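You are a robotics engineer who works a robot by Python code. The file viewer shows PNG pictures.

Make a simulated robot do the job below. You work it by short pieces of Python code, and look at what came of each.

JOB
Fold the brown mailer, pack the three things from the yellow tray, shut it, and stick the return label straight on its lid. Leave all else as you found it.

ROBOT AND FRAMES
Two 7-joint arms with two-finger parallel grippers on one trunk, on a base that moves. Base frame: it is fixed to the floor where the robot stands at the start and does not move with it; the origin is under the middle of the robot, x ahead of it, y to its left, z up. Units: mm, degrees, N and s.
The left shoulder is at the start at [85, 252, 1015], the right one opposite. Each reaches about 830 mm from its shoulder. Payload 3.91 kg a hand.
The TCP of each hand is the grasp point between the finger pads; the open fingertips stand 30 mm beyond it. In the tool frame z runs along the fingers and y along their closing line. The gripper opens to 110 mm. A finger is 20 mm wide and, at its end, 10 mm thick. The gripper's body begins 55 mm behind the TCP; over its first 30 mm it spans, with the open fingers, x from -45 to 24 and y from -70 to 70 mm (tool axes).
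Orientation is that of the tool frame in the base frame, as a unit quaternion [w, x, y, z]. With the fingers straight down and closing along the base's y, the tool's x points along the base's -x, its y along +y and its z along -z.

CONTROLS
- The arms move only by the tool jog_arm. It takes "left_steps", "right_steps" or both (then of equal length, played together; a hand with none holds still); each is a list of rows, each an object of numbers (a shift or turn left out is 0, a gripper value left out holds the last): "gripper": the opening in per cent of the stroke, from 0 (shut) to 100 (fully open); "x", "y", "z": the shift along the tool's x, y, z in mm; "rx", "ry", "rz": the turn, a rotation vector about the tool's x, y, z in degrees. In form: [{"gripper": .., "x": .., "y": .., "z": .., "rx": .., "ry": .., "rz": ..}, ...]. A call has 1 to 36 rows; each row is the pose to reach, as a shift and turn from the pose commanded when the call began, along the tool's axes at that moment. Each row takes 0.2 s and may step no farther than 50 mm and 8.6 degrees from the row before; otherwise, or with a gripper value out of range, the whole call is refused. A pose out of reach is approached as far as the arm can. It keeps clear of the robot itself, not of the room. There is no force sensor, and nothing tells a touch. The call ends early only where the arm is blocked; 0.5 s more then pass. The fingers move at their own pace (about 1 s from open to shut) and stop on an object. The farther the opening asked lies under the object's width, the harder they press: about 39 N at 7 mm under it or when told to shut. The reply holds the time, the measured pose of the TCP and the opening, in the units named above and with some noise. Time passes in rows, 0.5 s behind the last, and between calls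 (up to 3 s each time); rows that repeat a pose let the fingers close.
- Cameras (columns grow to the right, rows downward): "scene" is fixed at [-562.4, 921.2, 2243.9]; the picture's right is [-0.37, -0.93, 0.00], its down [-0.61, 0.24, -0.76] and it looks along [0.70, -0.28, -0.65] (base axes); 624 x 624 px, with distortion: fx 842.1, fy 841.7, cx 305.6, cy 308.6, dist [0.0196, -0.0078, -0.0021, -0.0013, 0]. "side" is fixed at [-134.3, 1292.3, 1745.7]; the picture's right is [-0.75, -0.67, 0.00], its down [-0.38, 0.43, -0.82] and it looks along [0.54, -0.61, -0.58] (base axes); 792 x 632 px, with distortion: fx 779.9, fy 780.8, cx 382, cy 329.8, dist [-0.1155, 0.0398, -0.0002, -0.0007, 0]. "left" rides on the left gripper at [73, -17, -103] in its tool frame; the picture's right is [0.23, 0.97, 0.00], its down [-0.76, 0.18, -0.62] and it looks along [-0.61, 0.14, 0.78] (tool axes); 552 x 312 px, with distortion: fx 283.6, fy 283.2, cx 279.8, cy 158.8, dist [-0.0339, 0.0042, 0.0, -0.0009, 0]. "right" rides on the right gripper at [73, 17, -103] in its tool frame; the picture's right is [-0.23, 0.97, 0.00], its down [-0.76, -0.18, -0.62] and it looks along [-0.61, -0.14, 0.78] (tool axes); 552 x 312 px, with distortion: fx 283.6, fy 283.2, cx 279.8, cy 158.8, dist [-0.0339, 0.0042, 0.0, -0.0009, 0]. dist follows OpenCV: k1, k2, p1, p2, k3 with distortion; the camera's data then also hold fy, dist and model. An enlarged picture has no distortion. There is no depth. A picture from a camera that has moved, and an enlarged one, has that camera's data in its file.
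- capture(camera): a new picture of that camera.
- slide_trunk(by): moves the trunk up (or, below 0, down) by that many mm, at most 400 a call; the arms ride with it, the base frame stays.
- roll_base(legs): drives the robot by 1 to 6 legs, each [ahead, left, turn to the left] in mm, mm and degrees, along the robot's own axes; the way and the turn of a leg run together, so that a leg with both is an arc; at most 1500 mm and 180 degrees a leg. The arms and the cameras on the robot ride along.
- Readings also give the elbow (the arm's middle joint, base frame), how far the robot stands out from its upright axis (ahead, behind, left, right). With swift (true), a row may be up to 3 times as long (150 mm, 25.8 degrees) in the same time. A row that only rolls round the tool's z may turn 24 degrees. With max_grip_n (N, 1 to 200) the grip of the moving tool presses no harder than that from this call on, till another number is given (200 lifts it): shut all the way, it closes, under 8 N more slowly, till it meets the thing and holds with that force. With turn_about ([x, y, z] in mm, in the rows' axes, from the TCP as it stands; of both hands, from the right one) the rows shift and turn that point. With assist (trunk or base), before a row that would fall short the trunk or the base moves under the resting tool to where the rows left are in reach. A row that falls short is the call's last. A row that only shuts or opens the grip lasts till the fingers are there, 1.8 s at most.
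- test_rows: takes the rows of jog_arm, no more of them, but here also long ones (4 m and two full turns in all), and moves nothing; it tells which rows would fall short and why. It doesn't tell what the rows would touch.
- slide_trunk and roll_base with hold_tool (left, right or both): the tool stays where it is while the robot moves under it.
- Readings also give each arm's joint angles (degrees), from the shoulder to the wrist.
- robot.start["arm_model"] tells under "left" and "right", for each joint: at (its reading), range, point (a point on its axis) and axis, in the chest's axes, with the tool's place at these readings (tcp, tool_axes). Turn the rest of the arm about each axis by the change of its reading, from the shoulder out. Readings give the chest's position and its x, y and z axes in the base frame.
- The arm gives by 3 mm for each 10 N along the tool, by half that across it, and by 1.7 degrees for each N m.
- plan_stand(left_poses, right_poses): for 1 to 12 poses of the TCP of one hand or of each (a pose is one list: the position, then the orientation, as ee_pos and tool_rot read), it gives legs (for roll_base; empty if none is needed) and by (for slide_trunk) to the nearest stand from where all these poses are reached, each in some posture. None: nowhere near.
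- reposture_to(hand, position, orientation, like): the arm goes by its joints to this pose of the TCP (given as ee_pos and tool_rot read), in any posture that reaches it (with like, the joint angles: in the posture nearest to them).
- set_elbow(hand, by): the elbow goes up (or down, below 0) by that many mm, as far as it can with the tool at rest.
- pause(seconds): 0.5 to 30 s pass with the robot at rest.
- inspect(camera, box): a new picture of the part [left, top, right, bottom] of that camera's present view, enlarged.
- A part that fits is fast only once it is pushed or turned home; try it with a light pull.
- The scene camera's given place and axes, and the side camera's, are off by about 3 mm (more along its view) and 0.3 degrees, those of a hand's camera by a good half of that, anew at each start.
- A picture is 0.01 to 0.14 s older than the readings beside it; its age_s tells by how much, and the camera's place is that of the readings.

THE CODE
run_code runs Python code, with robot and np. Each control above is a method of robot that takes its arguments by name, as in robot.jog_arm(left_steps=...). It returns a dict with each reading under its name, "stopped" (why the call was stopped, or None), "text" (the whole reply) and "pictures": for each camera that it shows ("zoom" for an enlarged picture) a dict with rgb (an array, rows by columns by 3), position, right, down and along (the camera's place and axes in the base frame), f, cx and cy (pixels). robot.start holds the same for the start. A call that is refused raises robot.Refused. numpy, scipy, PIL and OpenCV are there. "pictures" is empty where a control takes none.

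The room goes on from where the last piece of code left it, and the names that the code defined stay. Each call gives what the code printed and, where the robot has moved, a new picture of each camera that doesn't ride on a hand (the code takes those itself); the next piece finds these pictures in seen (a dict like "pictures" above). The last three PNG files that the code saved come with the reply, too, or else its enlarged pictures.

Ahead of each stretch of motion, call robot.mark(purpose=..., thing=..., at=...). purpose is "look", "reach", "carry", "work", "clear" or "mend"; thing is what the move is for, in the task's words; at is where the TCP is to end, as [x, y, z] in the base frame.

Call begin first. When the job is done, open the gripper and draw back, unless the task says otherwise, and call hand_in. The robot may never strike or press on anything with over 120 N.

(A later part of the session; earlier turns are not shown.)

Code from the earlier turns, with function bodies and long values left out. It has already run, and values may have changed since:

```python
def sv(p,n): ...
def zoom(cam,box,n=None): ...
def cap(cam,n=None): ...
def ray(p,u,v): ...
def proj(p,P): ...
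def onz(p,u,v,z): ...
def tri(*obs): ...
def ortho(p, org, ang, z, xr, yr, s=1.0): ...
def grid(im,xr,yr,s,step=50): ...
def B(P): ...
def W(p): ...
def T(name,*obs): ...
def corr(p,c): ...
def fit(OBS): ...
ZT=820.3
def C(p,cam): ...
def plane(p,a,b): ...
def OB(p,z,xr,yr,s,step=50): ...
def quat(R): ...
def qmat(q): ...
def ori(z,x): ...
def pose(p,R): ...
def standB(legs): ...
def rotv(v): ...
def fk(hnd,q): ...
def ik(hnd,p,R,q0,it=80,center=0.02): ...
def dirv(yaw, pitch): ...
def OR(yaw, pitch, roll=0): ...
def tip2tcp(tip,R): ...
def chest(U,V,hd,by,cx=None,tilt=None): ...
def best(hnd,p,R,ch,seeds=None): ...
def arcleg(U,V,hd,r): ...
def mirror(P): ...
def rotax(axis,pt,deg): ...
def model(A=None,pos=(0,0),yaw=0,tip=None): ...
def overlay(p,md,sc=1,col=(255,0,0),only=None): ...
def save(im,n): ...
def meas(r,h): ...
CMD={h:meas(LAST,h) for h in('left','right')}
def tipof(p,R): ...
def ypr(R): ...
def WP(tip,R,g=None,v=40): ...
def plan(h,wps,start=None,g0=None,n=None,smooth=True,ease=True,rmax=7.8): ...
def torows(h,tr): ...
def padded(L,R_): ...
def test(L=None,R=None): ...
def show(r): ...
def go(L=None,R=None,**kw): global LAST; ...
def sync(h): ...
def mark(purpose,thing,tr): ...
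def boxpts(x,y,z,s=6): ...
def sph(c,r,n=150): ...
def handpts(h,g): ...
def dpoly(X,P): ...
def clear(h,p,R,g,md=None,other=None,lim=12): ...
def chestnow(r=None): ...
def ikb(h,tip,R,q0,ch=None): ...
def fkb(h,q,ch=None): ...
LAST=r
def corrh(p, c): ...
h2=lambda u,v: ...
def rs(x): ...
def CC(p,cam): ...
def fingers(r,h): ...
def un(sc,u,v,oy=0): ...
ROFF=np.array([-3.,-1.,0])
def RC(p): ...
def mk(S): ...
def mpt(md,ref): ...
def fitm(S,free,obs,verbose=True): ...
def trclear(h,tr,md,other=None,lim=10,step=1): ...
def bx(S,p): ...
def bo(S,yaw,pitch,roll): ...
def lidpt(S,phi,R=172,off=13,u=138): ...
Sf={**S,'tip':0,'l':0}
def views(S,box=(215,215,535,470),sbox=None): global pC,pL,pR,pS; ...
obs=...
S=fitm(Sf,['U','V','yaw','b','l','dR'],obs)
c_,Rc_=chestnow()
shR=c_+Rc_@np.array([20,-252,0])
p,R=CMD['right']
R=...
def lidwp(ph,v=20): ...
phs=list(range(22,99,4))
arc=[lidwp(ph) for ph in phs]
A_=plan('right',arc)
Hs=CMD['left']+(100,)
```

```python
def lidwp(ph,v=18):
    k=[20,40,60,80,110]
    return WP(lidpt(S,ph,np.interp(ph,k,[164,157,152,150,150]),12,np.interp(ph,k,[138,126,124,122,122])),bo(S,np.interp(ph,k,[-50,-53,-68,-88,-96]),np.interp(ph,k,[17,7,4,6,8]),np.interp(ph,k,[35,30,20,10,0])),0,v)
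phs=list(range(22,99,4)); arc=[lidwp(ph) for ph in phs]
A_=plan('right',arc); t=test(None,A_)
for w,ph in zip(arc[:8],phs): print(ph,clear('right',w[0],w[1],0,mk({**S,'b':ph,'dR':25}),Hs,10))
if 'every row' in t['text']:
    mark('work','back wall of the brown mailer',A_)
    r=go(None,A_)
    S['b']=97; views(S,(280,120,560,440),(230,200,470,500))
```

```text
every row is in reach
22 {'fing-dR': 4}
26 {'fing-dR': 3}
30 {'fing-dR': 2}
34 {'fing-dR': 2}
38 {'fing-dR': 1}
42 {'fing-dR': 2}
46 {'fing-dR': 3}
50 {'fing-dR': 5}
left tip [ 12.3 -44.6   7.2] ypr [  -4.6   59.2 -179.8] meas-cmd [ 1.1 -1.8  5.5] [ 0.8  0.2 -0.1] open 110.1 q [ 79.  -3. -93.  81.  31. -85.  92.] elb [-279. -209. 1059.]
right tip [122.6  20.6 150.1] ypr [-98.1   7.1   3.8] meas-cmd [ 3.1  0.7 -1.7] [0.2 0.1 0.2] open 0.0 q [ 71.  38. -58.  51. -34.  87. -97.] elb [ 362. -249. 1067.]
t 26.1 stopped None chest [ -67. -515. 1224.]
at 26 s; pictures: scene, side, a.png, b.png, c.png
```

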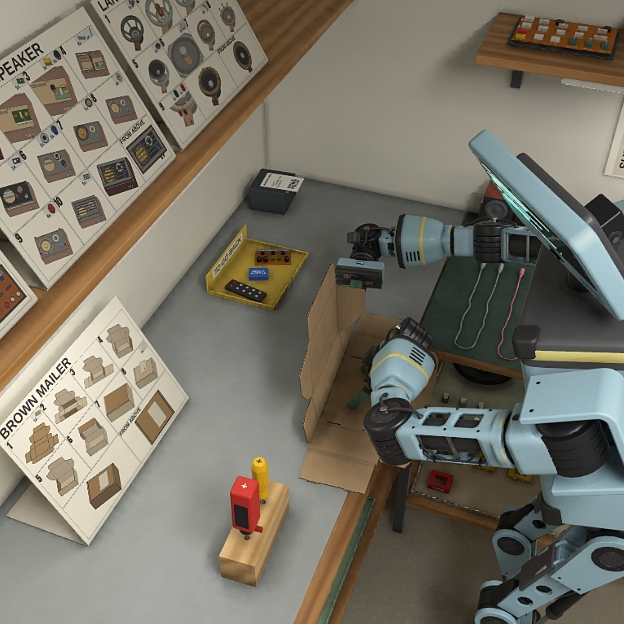

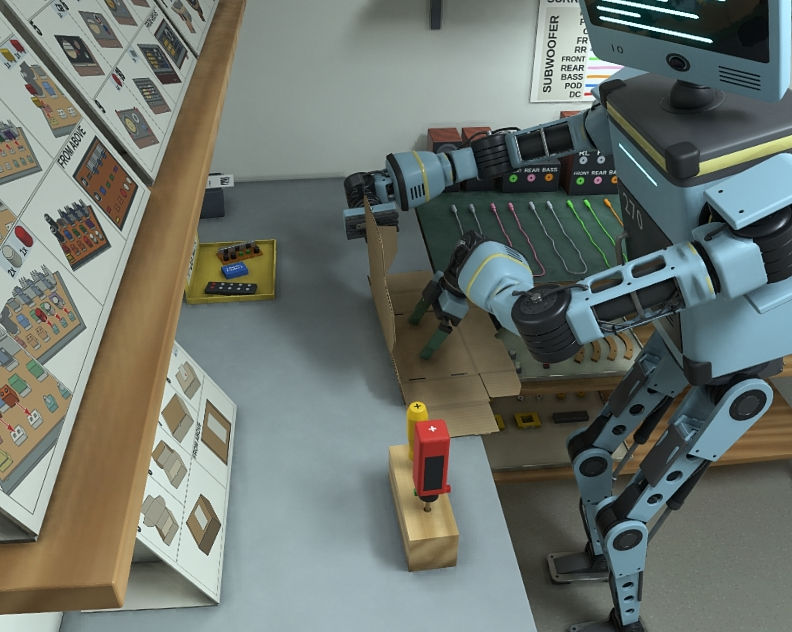

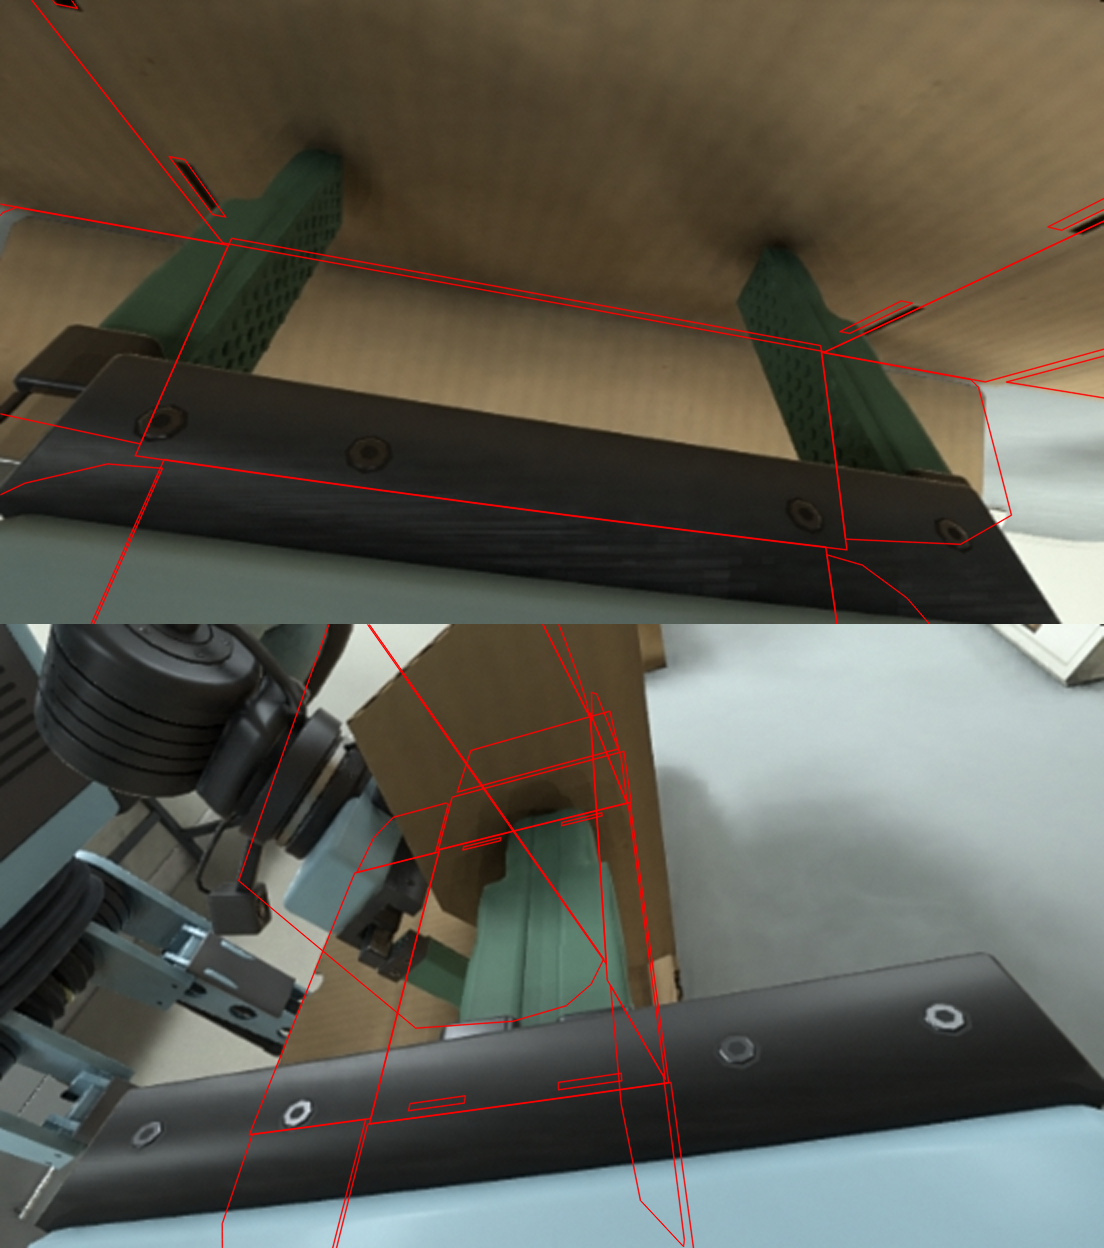

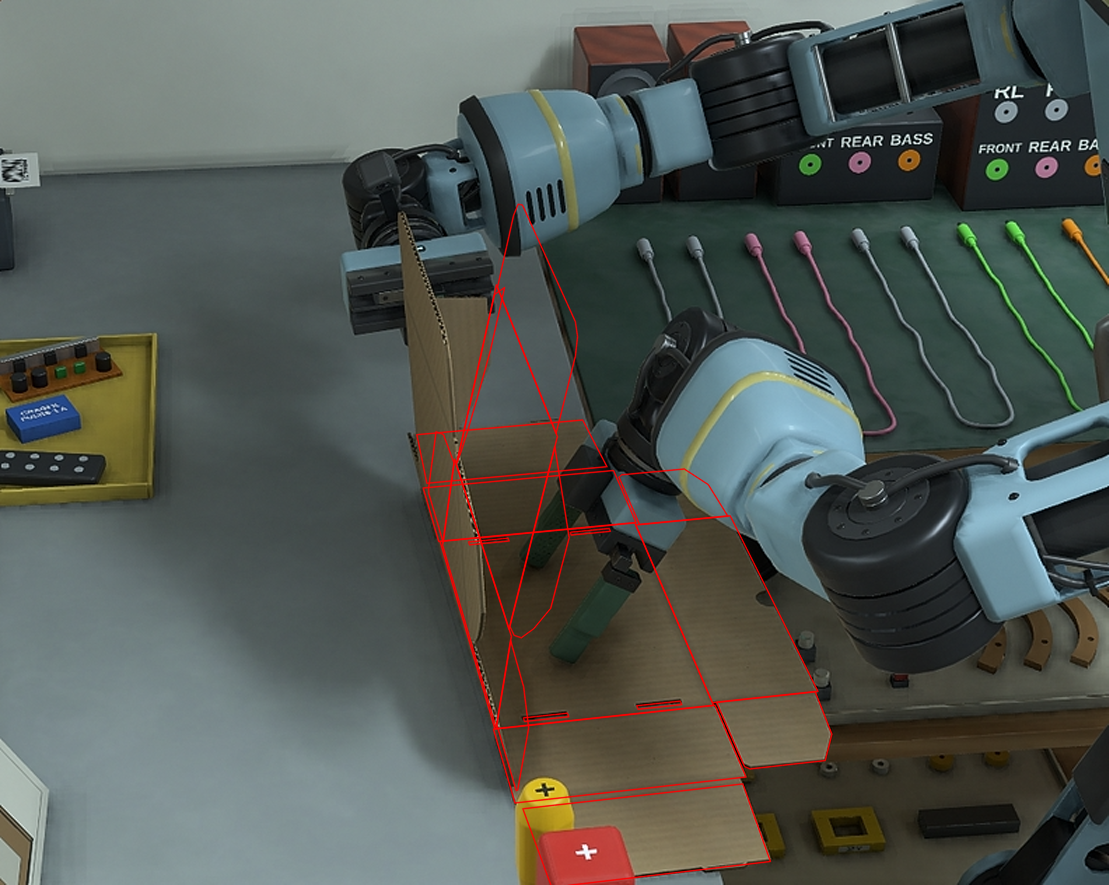

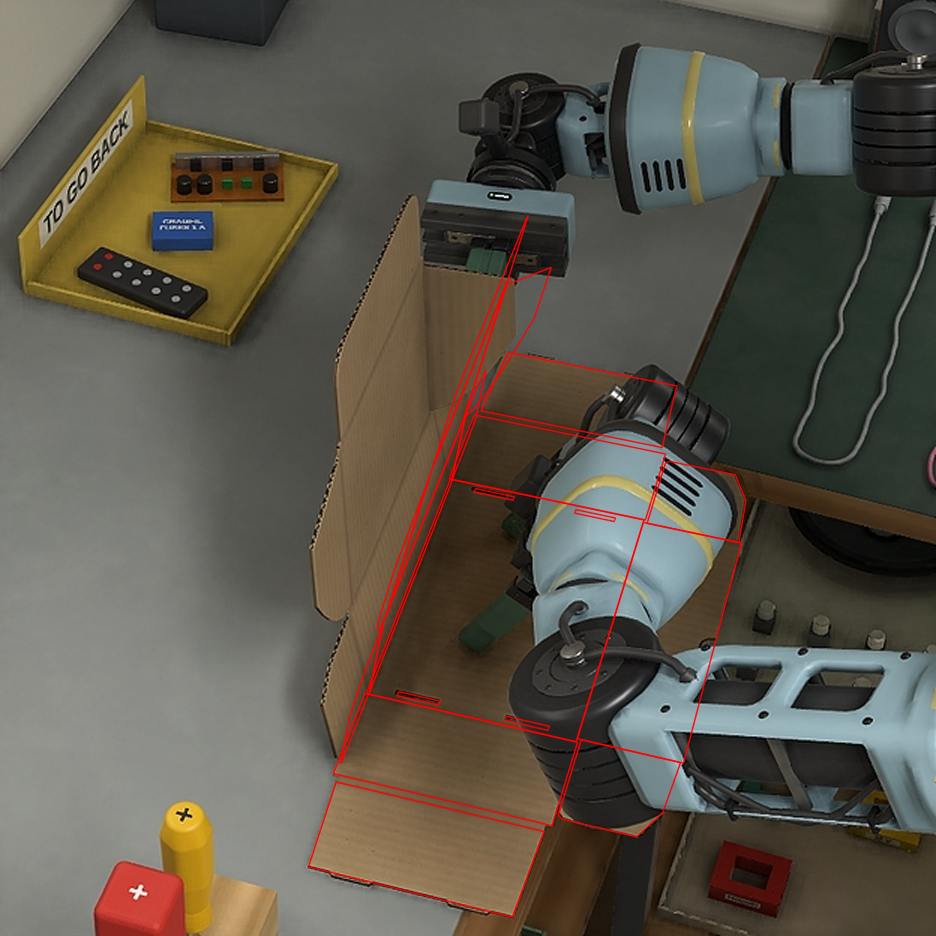

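```python
q1_=CC(zoom('side',[345,180,445,340],'a.png'),'side'); q2_=CC(zoom('scene',[285,250,385,450],'b.png'),'scene')
obs=[(pC,un(1.5,311,549),('dL',5)),(pC,un(1.5,316,603),('dL',4)),(pC,un(1.5,515,281),('dR',5)),(pC,un(1.5,514,335),('dR',4)),(pC,un(1.5,340,445),('l',3)),(pC,un(1.5,431,410),('l',1)),
(pS,un(1.4,490,298),('dR',5)),(pR,un(2,349,722,624),('dR',5)),(pR,un(2,440,900,624),('dR',4)),(pC,un(1.5,322,706),('ebL',3)),(pS,un(1.4,484,560),('dL',5))]
S2=fitm({**S,'b':83,'dR':65},['b','l','dR'],obs)
save(overlay(pC,mk(S2),1.5),'c.png')
```

```text
{'U': 7.2, 'V': -57.8, 'yaw': 5.2, 'tip': 0, 'b': 78.2, 'l': 8.2, 'dR': 64.8} [ 1.8  3.6  0.2  1.7  2.   2.7  1.9  0.7  0.6  2.2 10.1]
at 26 s; pictures: a.png, b.png, c.png
```

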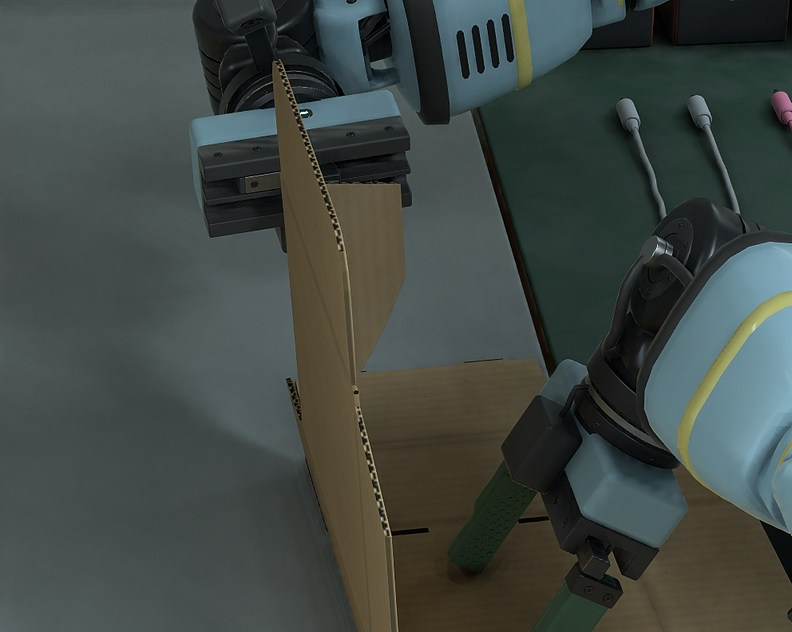

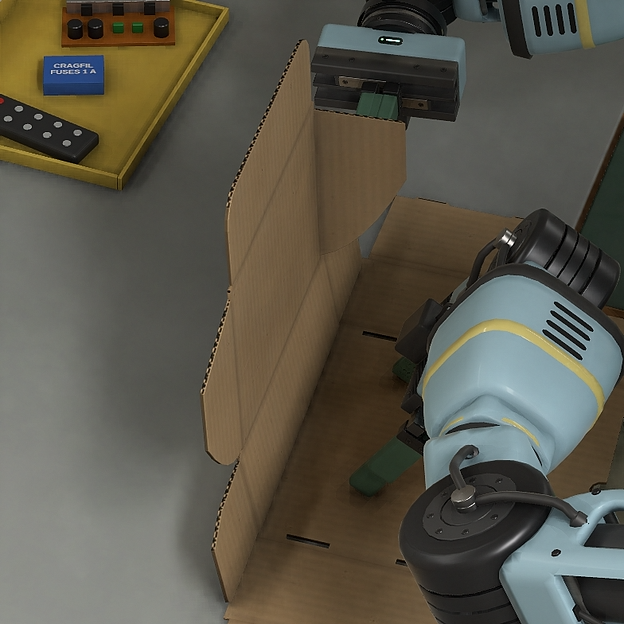

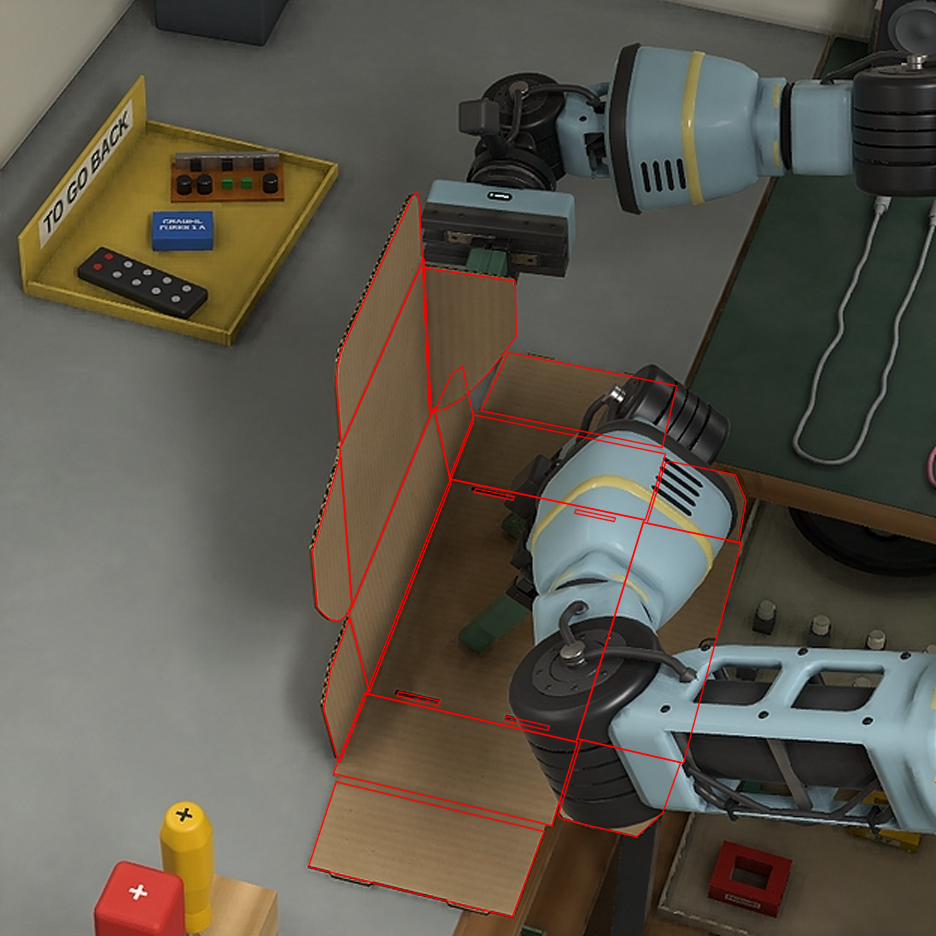

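```python
S=S2
def rb(S,p): return bx(S,p)+ROFF
CMD['right']=meas(LAST,'right')
R_=plan('right',[WP(rb(S,(138,100,142)),bo(S,-88,8,0),0,20),WP(rb(S,(140,148,112)),bo(S,-76,10,0),0,20)])
t=test(None,R_)
if 'every row' in t['text']:
    mark('reach','lid of the brown mailer',R_)
    r=go(None,R_)
    views({**S,'b':65,'l':0,'dR':50},(280,120,560,440),(230,200,470,500))
```

```text
every row is in reach
left tip [ 12.3 -44.6   7.2] ypr [  -4.6   59.2 -179.8] meas-cmd [ 1.1 -1.8  5.5] [ 0.8  0.2 -0.1] open 110.1 q [ 79.  -3. -93.  81.  31. -85.  92.] elb [-279. -209. 1059.]
right tip [128.7 101.6 111.9] ypr [-81.    9.9  -0. ] meas-cmd [-1.5  0.3 -0.2] [ 0.   0.1 -0.1] open 0.0 q [  73.   29.  -56.   33.  -37.   79. -104.] elb [ 316. -224. 1066.]
t 27.6 stopped None chest [ -67. -515. 1224.]
at 28 s; pictures: scene, side, a.png, b.png, c.png
```

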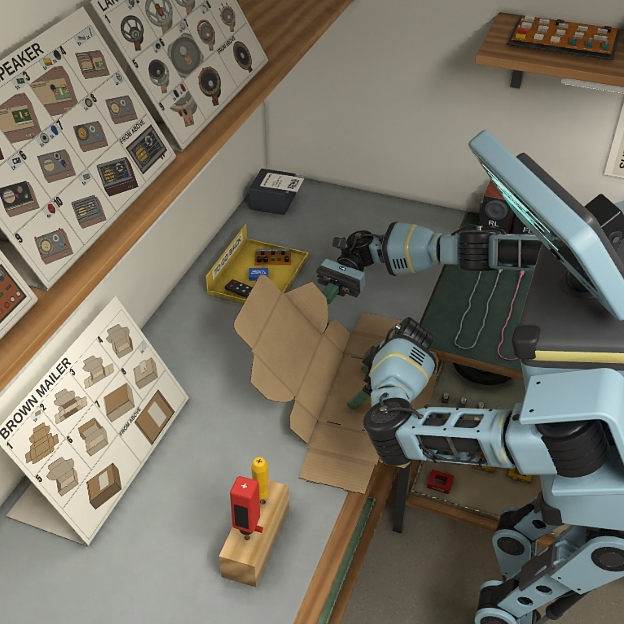

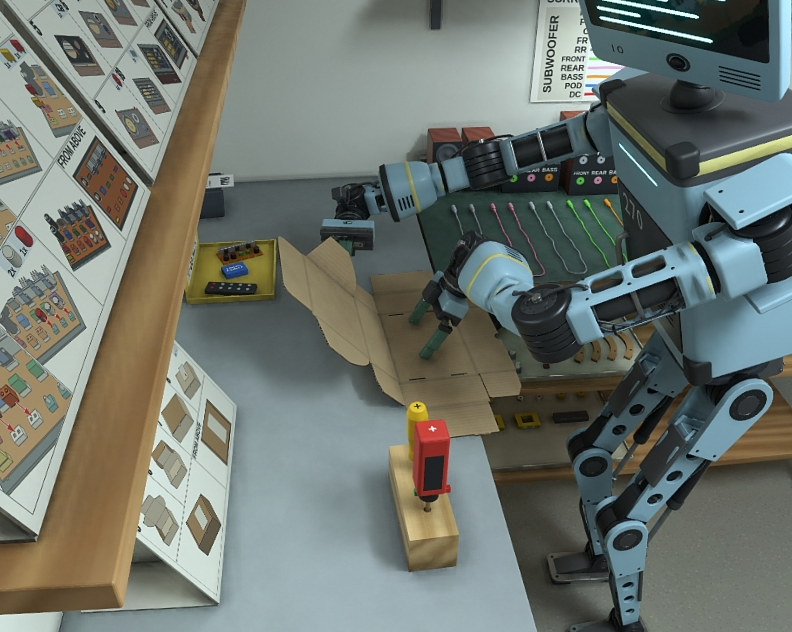

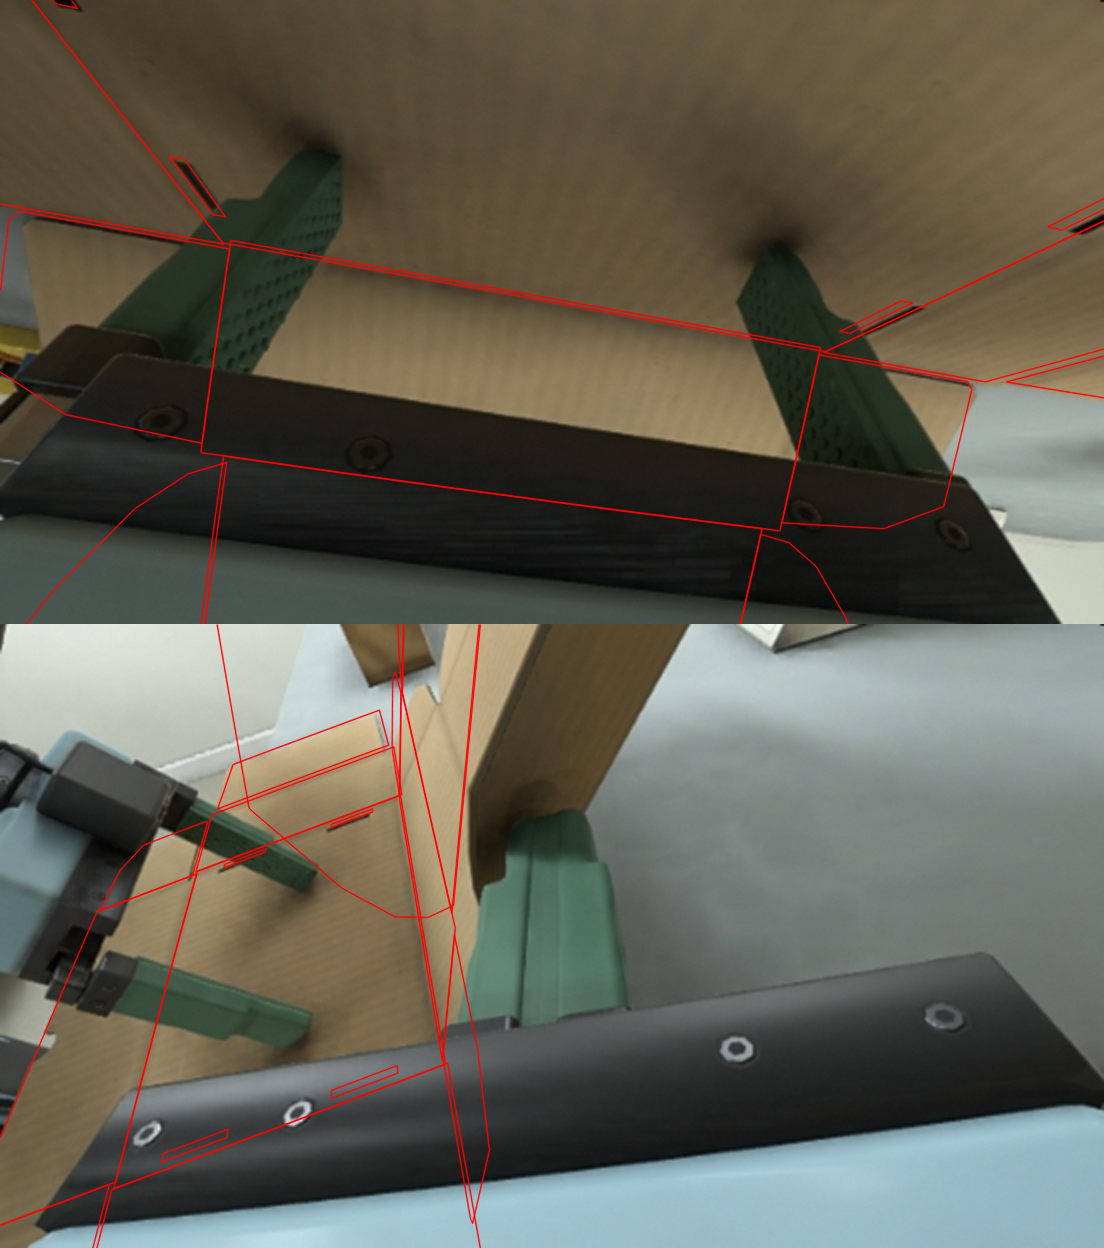

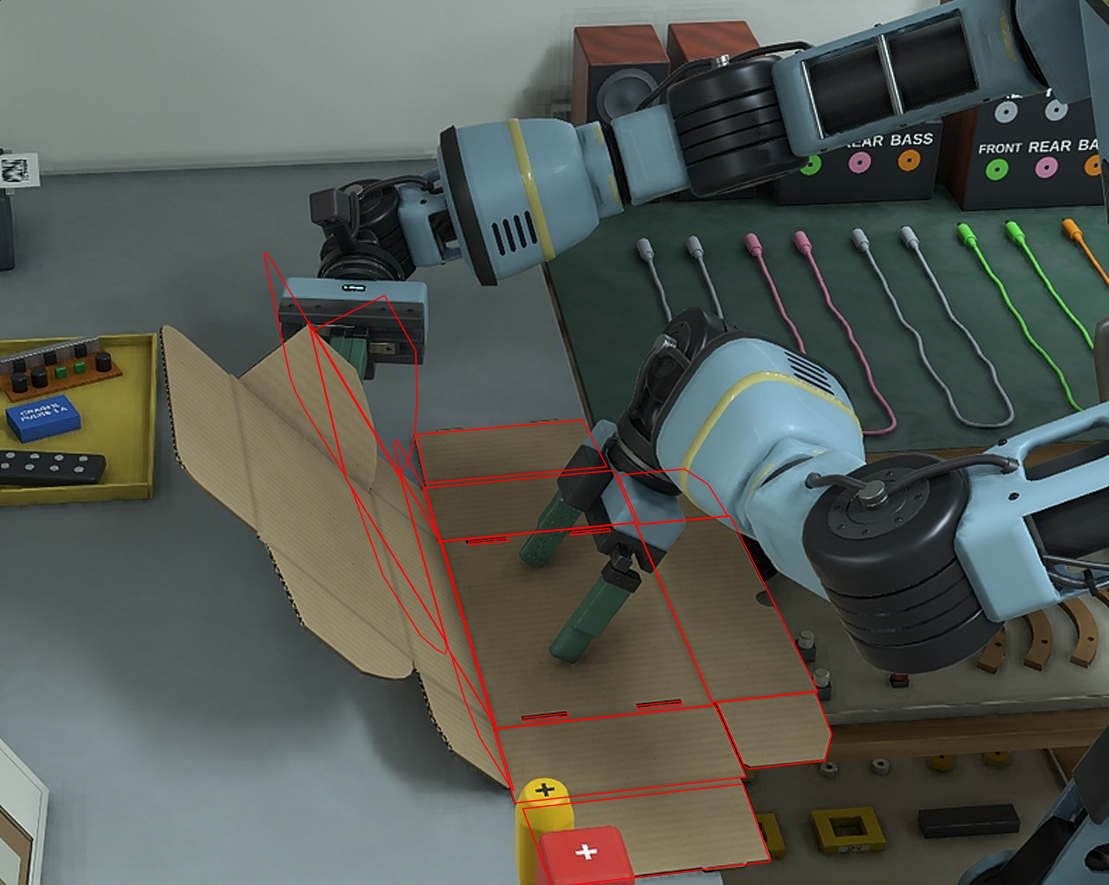

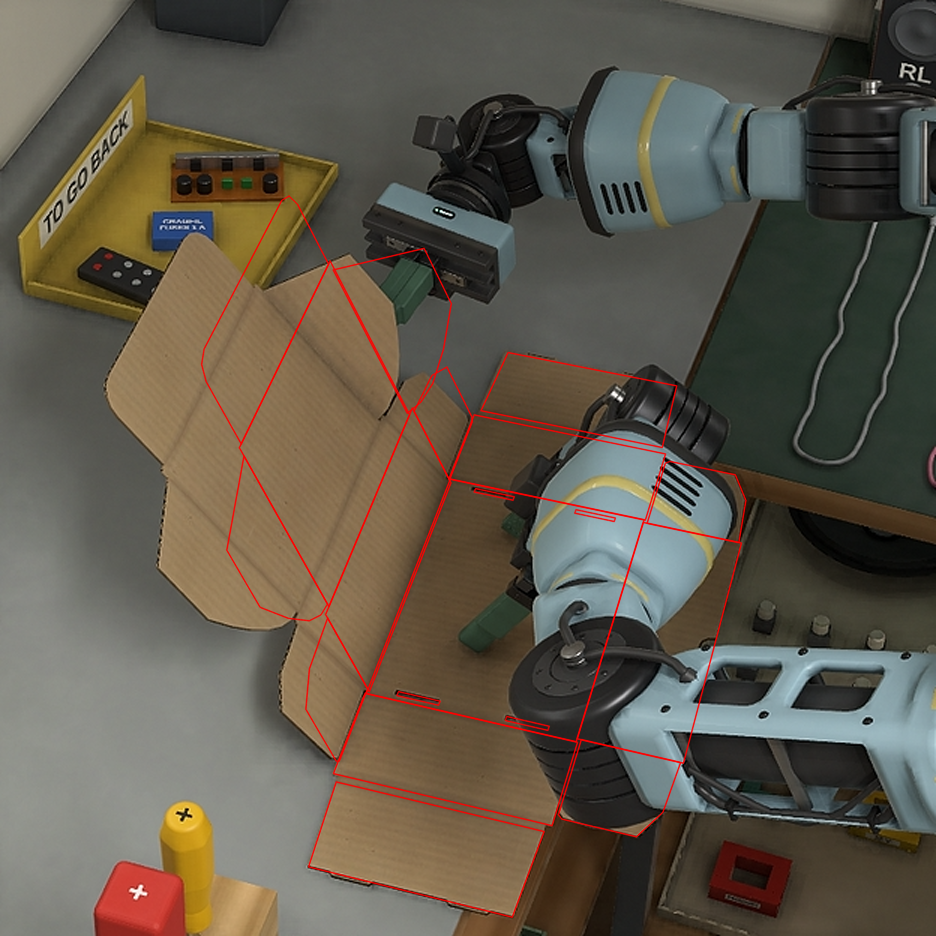

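```python
obs=[(pC,un(1.5,159,566),('dL',5)),(pC,un(1.5,207,622),('dL',4)),(pC,un(1.5,349,255),('dR',5)),(pC,un(1.5,391,301),('dR',4)),(pC,un(1.5,162,467),('l',3)),(pC,un(1.5,382,417),('l',1)),
(pS,un(1.4,306,326),('dR',5)),(pR,un(2,470,790,624),('dR',4)),(pC,un(1.5,281,708),('ebL',3)),(pS,un(1.4,303,626),('dL',5)),(pS,un(1.4,362,673),('dL',4)),(pS,un(1.4,450,751),('ebL',3))]
S=fitm({**S,'b':45,'dR':50,'l':0},['b','l','dR'],obs)
print(clear('right',*meas(LAST,'right'),0,mk(S)))
save(overlay(pC,mk(S),1.5),'c.png')
```

```text
{'U': 7.2, 'V': -57.8, 'yaw': 5.2, 'tip': 0, 'b': 45.9, 'l': 2.8, 'dR': 49.0} [1.6 2.  0.4 2.6 2.2 4.  0.1 2.7 4.1 0.8 0.8 3.4]
{'fing-dR': 0}
at 28 s; pictures: c.png
```

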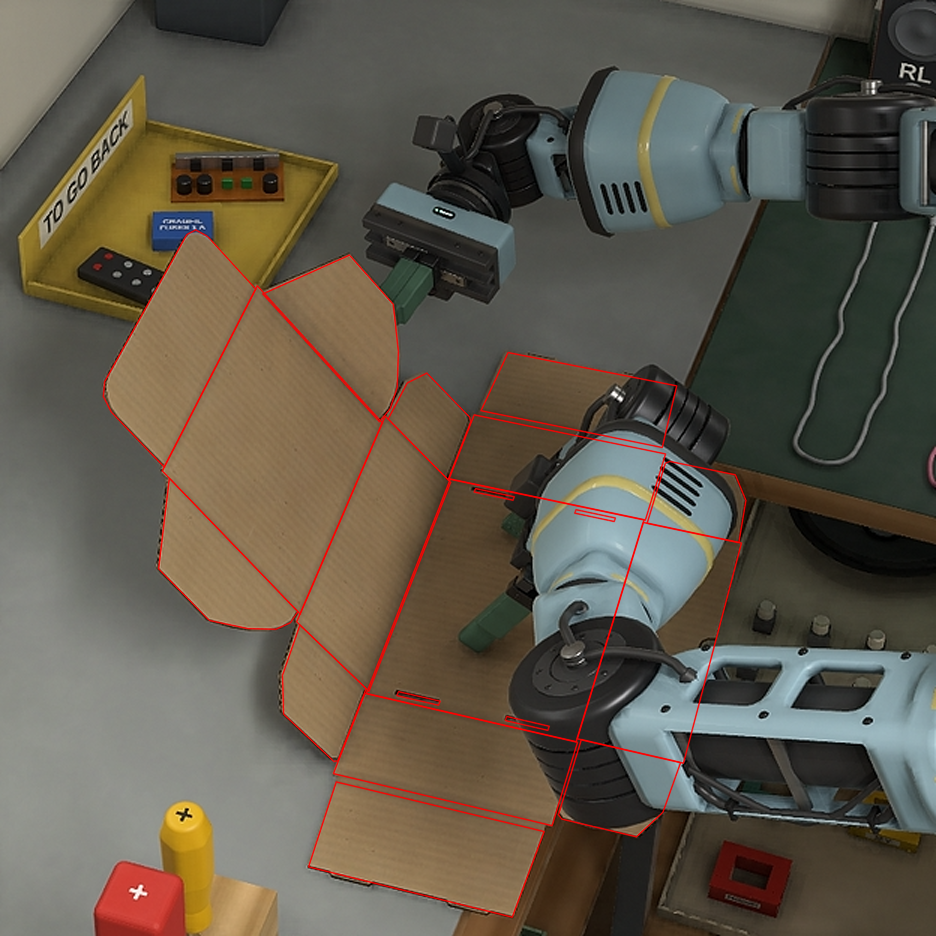

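```python
def pivot(h,Rn,dz=0,sx=1):
    p,R=CMD[h]; c=p+R@np.array([7*sx,0,27]); return (c-Rn@np.array([7*sx,0,27])+[0,0,dz],Rn,None,20)
RH3=bo({'yaw':4.6},0,42,180)
L=plan('left',[pivot('left',RH3,0.8)],n=7)
def lidwp2(ph,v=18):
    k=[46,70,90,110,135]; f=lambda a:np.interp(ph,k,a)
    return WP(lidpt(S,ph,f([135,125,112,105,102]),f([23,17,13,13,13]),80),bo(S,f([-66,-78,-90,-93,-93]),f([9,8,8,12,17]),0),0,v)
CMD['right']=meas(LAST,'right')
pre=[WP(rb(S,(126,172,97)),bo(S,-70,10,0),0,15),WP(lidpt(S,46,135,22,103),bo(S,-66,9,0),0,15)]
phs=list(range(46,127,5)); arc=[lidwp2(ph) for ph in phs]
R_=plan('right',pre+arc); print(len(R_)); t=test(L,R_)
Hs=L[-1]
for w,ph in zip(pre+arc,[46,46]+phs):
    m=mk({**S,'b':ph,'dR':42,'l':4})
    print(ph,tipof(*w[:2]).round(),clear('right',w[0],w[1],0,m,Hs,10),clear('left',*Hs,{k:v for k,v in m.items() if k in ('b','l','t','f','dR','dL')},None,20))
```

```text
16
every row is in reach
46 [114. 124.  97.] {'fing-dR': 4} {'fing-bench': -3, 'cam-f': 17}
46 [ 90. 136.  83.] {'fing-l': 9, 'fing-dR': 7, 'body-ebR': 7} {'fing-bench': -3, 'cam-f': 17}
46 [ 67. 135.  83.] {'fing-l': 0, 'fing-dR': 0, 'body-ebR': 0, 'body-dR': 1} {'fing-bench': -3, 'cam-f': 17}
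51 [ 68. 125.  91.] {'fing-l': 0, 'fing-dR': 0, 'body-ebR': 4, 'body-dR': 0} {'fing-bench': -3, 'cam-f': 17}
56 [ 69. 115.  99.] {'fing-l': 0, 'fing-dR': 0, 'body-ebR': 9, 'body-dR': 0} {'fing-bench': -3, 'cam-f': 17}
61 [ 70. 104. 105.] {'fing-l': 1, 'fing-dR': 1, 'body-dR': 1} {'fing-bench': -3, 'cam-f': 17}
66 [ 71.  93. 110.] {'fing-l': 0, 'fing-dR': 0, 'body-dR': 0} {'fing-bench': -3, 'cam-f': 17}
71 [ 72.  81. 114.] {'fing-l': 0, 'fing-dR': 0, 'body-dR': 0} {'fing-bench': -3, 'cam-f': 17}
76 [ 73.  70. 115.] {'fing-l': 0, 'fing-dR': 0, 'body-dR': 0} {'fing-bench': -3, 'cam-f': 17}
81 [ 74.  58. 116.] {'fing-l': 0, 'fing-dR': 0, 'body-dR': 0} {'fing-bench': -3, 'cam-f': 17}
86 [ 75.  47. 115.] {'fing-l': 1, 'fing-dR': 1, 'body-dR': 1} {'fing-bench': -3, 'cam-f': 17}
91 [ 76.  36. 113.] {'fing-l': 1, 'fing-dR': 1, 'body-dR': 3} {'fing-bench': -3, 'cam-f': 17}
96 [ 77.  27. 112.] {'fing-l': 1, 'fing-dR': 1, 'body-dR': 4} {'fing-bench': -3, 'cam-f': 17}
101 [ 78.  17. 110.] {'fing-l': 1, 'fing-dR': 0, 'body-dR': 6} {'fing-bench': -3, 'cam-f': 17}
106 [ 78.   8. 107.] {'fing-l': 1, 'fing-dR': 1, 'body-dR': 10} {'fing-bench': -3, 'cam-f': 17}
111 [ 79.  -0. 104.] {'fing-l': 2, 'fing-dR': 1} {'fing-bench': -3, 'cam-f': 17}
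116 [ 80.  -9. 101.] {'fing-l': 2, 'fing-dR': 2} {'fing-bench': -3, 'cam-f': 17}
121 [ 81. -17.  97.] {'fing-l': 2, 'fing-dR': 2} {'fing-bench': -3, 'cam-f': 17}
126 [ 81. -25.  93.] {'fing-l': 2, 'fing-dR': 3} {'fing-bench': -3, 'body-l': 19, 'cam-f': 17}
at 28 s; pictures: scene, side
```

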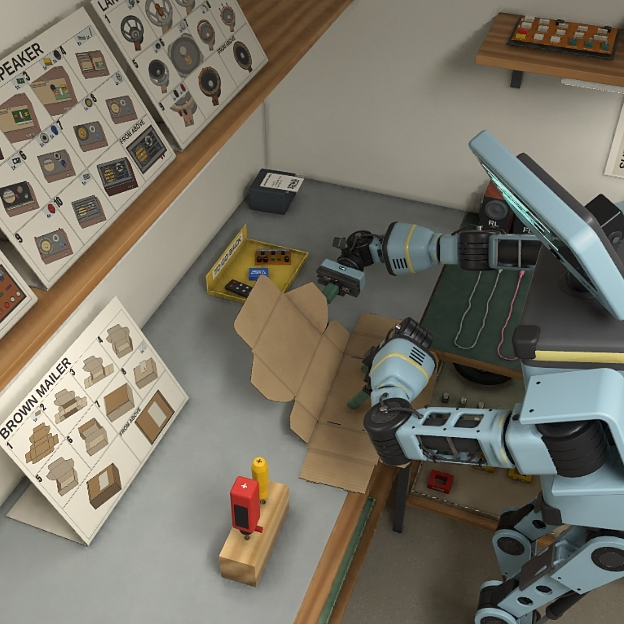

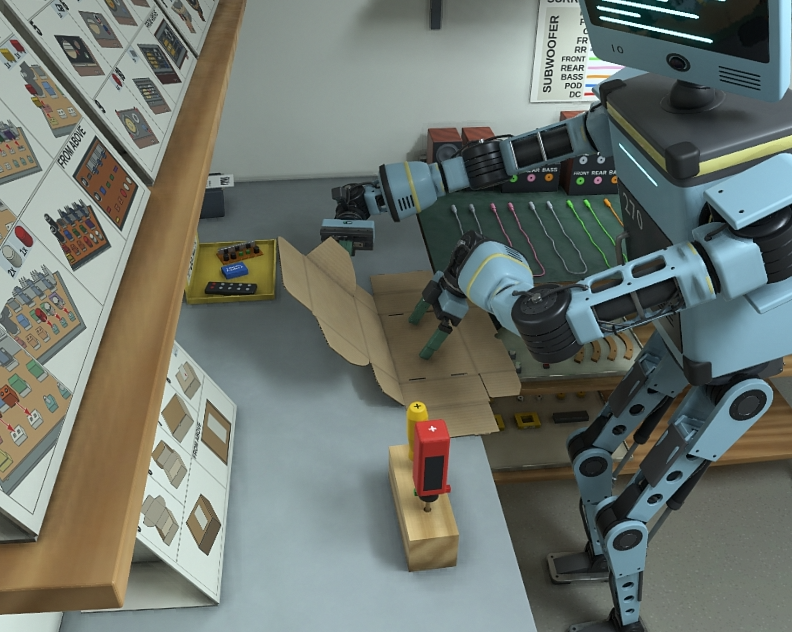

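```python
def lidwp2(ph,v=18):
    k=[46,70,90,110,135]; f=lambda a:np.interp(ph,k,a)
    return WP(lidpt(S,ph,f([140,125,112,105,102]),f([18,14,13,13,13]),f([95,94,90,86,86])),bo(S,f([-66,-80,-90,-93,-93]),f([10,8,8,12,17]),0),0,v)
pre=[WP(rb(S,(126,172,99)),bo(S,-70,10,0),0,13),WP(lidpt(S,46,140,19,108),bo(S,-66,10,0),0,13)]
arc=[lidwp2(ph) for ph in phs]
R_=plan('right',pre+arc); L=plan('left',[pivot('left',RH3,0.8)],n=6); t=test(L,R_)
for w,ph in zip(pre+arc[:9],[46,46]+phs):
    m=mk({**S,'b':ph,'dR':42,'l':4}); print(ph,clear('right',w[0],w[1],0,m,Hs,10))
if 'every row' in t['text']:
    mark('work','back wall of the brown mailer',R_)
    r=go(L,R_)
    views({**S,'b':124,'l':6,'dR':40},(300,150,580,440),(270,200,490,500))
```

```text
every row is in reach
46 {'fing-dR': 3}
46 {'fing-l': 8, 'fing-dR': 8}
46 {'fing-l': 2, 'fing-dR': 0, 'body-dR': 5}
51 {'fing-l': 2, 'fing-dR': 1, 'body-dR': 5}
56 {'fing-l': 2, 'fing-dR': 0, 'body-dR': 6}
61 {'fing-l': 2, 'fing-dR': 0, 'body-dR': 6}
66 {'fing-l': 3, 'fing-dR': 1, 'body-dR': 7}
71 {'fing-l': 3, 'fing-dR': 2, 'body-dR': 9}
76 {'fing-l': 4, 'fing-dR': 3, 'body-dR': 10}
81 {'fing-l': 5, 'fing-dR': 4}
86 {'fing-l': 6, 'fing-dR': 5}
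left tip [ 12.3 -44.4  11.5] ypr [ -4.4  41.1 179.8] meas-cmd [ 1.  -0.9  6.5] [ 0.9 -0.  -0.1] open 110.0 q [  77.   -4. -102.   84.   13.  -88.  104.] elb [-273. -215. 1053.]
right tip [ 86.3 -24.9  93.3] ypr [-98.4  15.3   0.1] meas-cmd [-1.2 -0.6  0.8] [-0.1 -0.1  0.2] open 0.0 q [ 63.  42. -58.  67. -42.  75. -98.] elb [ 380. -281. 1047.]
t 31.0 stopped None chest [ -67. -515. 1225.]
at 31 s; pictures: scene, side, a.png, b.png, c.png
```

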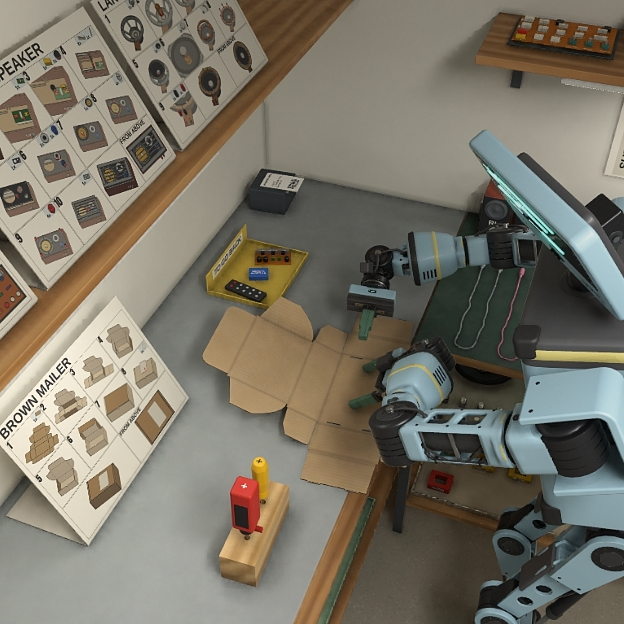

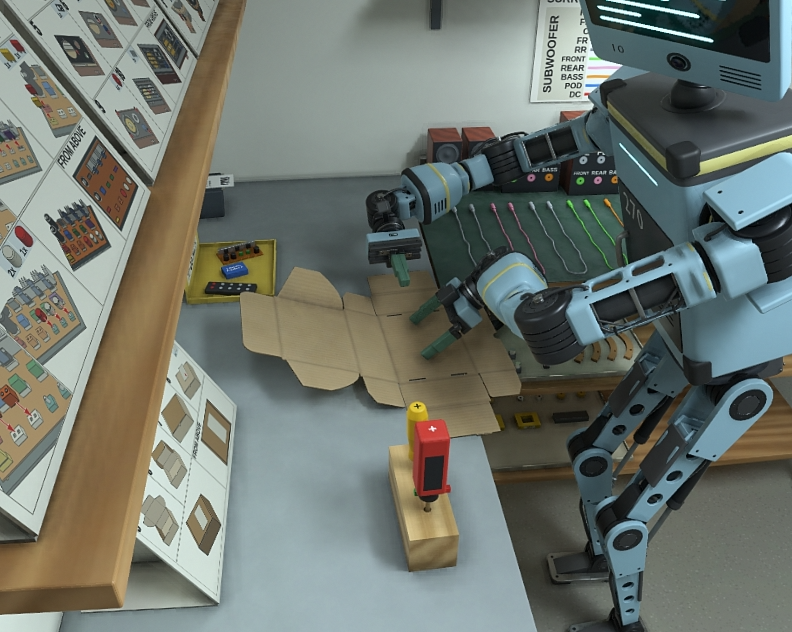

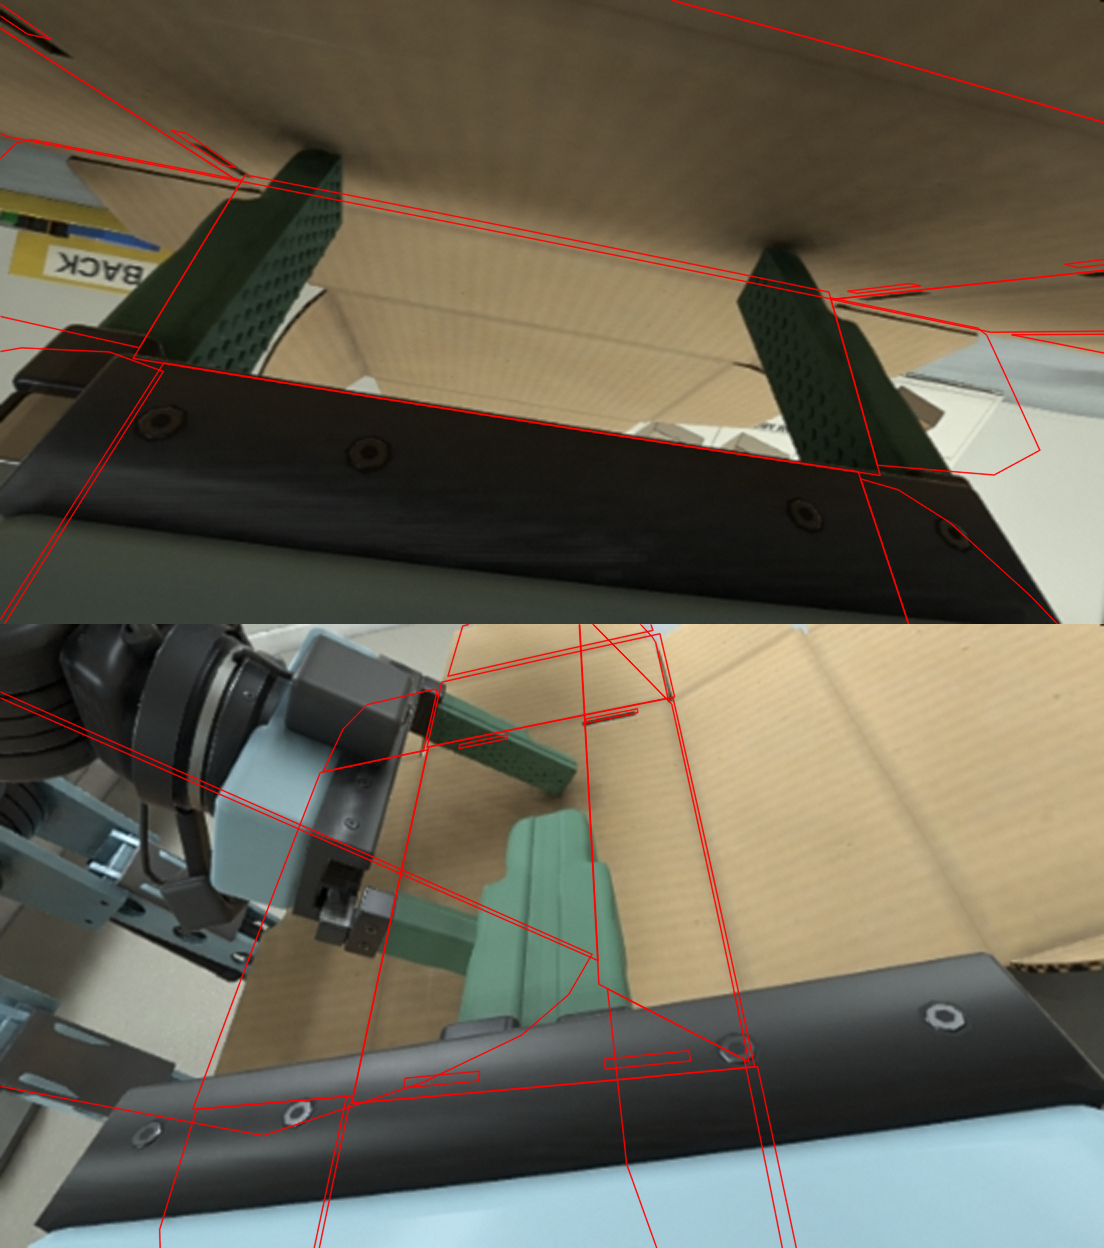

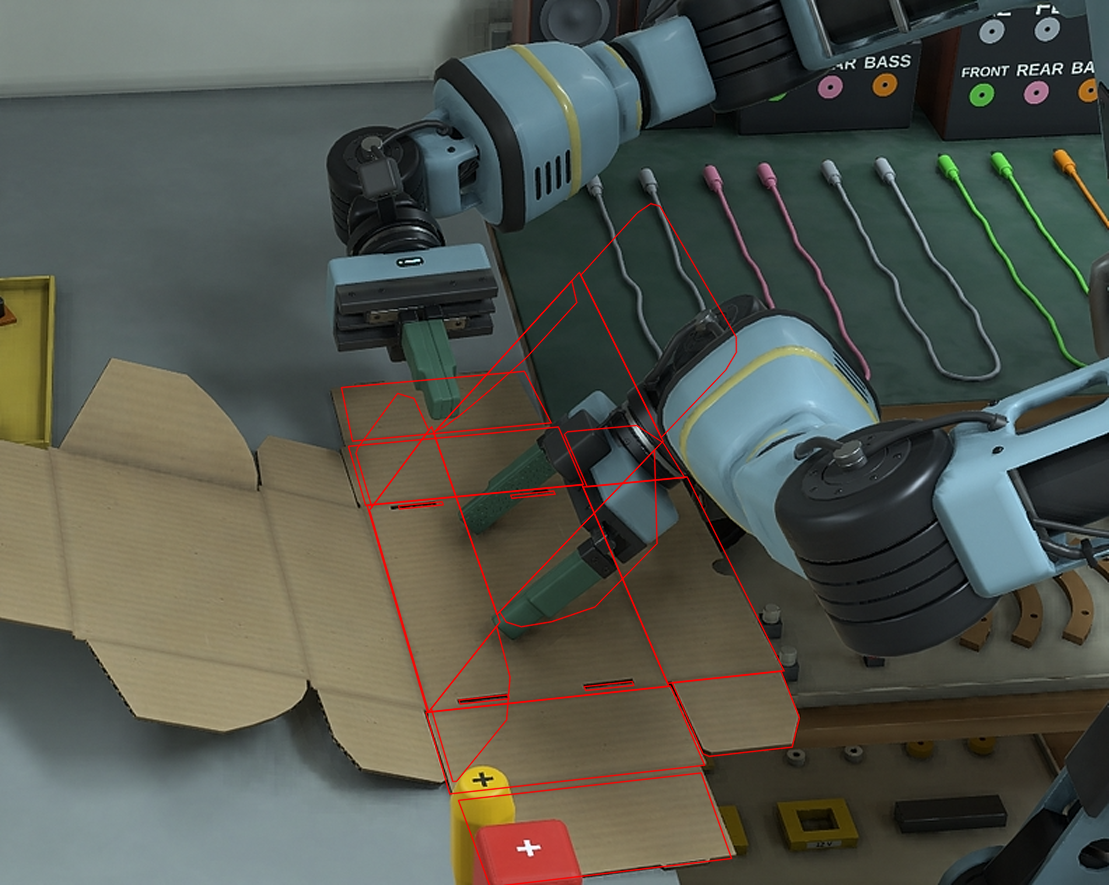

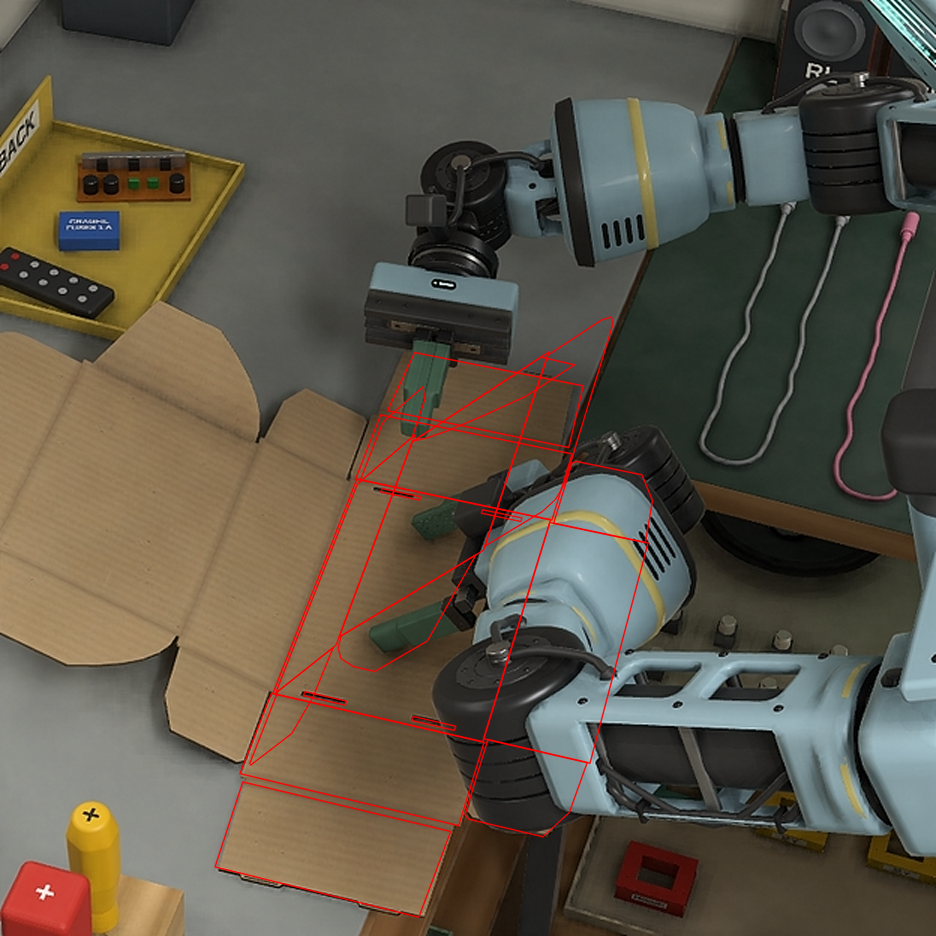

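```python
obs=[(pS,un(1.4,135,715),('dL',5)),(pS,un(1.4,226,729),('dL',4)),(pS,un(1.4,112,359),('dR',5)),(pS,un(1.4,187,375),('dR',4)),(pS,un(1.4,73,637),('l',3)),(pS,un(1.4,331,391),('iR',2)),(pS,un(1.4,735,854),('iL',1)),
(pS,un(1.4,484,700),('sL40',(0,2))),(pS,un(1.4,608,684),('sL-40',(0,2))),(pS,un(1.4,414,506),('sR40',(0,2))),(pS,un(1.4,361,768),('ebL',3)),
(pC,un(1.5,161,301),('dR',5)),(pC,un(1.5,220,329),('dR',4)),(pC,un(1.5,168,731),('ebL',3)),(pC,un(1.5,325,698),('sL40',(0,2))),(pC,un(1.5,394,492),('sR40',(0,2))),(pC,un(1.5,67,663),('dL',4)),(pR,un(2,610,718,624),('sL40',(0,2)))]
S=fitm({**S,'b':20,'dR':40,'l':0},['U','V','yaw','b','l','dR'],obs)
print({k:(mk(S)[k]-[0,0,ZT]).round() for k in('base','l','dR','ebR','oR')})
```

```text
{'U': 7.7, 'V': -55.4, 'yaw': 6.3, 'tip': 0, 'b': 21.7, 'l': -0.9, 'dR': 53.5} [0.6 2.  0.8 0.2 1.1 2.  0.5 0.8 0.2 0.4 1.1 1.9 0.9 2.7 0.6 0.8 0.9 1.7]
{'base': array([[ -99., -145.,    3.],
       [ 131., -119.,    3.],
       [ 115.,   34.,    3.],
       [-116.,    8.,    3.]]), 'l': array([[-113.,   81.,   32.],
       [  96.,  104.,   32.],
       [  80.,  243.,   85.],
       [-128.,  220.,   85.]]), 'dR': array([[ 94., 106.,  32.],
       [102., 105.,  42.],
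       [111., 110.,  57.],
       [120., 126.,  79.],
       [130., 150., 105.],
       [125., 199., 124.],
       [ 80., 236.,  82.]]), 'ebR': array([[111.,  36.,   4.],
       [181.,  43.,   4.],
       [184.,  47.,   5.],
       [178.,  95.,  24.],
       [151., 104.,  29.],
       [104., 101.,  30.]]), 'oR': array([[ 132., -120.,    3.],
       [ 209., -112.,    3.],
       [ 191.,   43.,    3.],
       [ 114.,   35.,    3.]])}
at 31 s; pictures: none, as the robot has not moved
```

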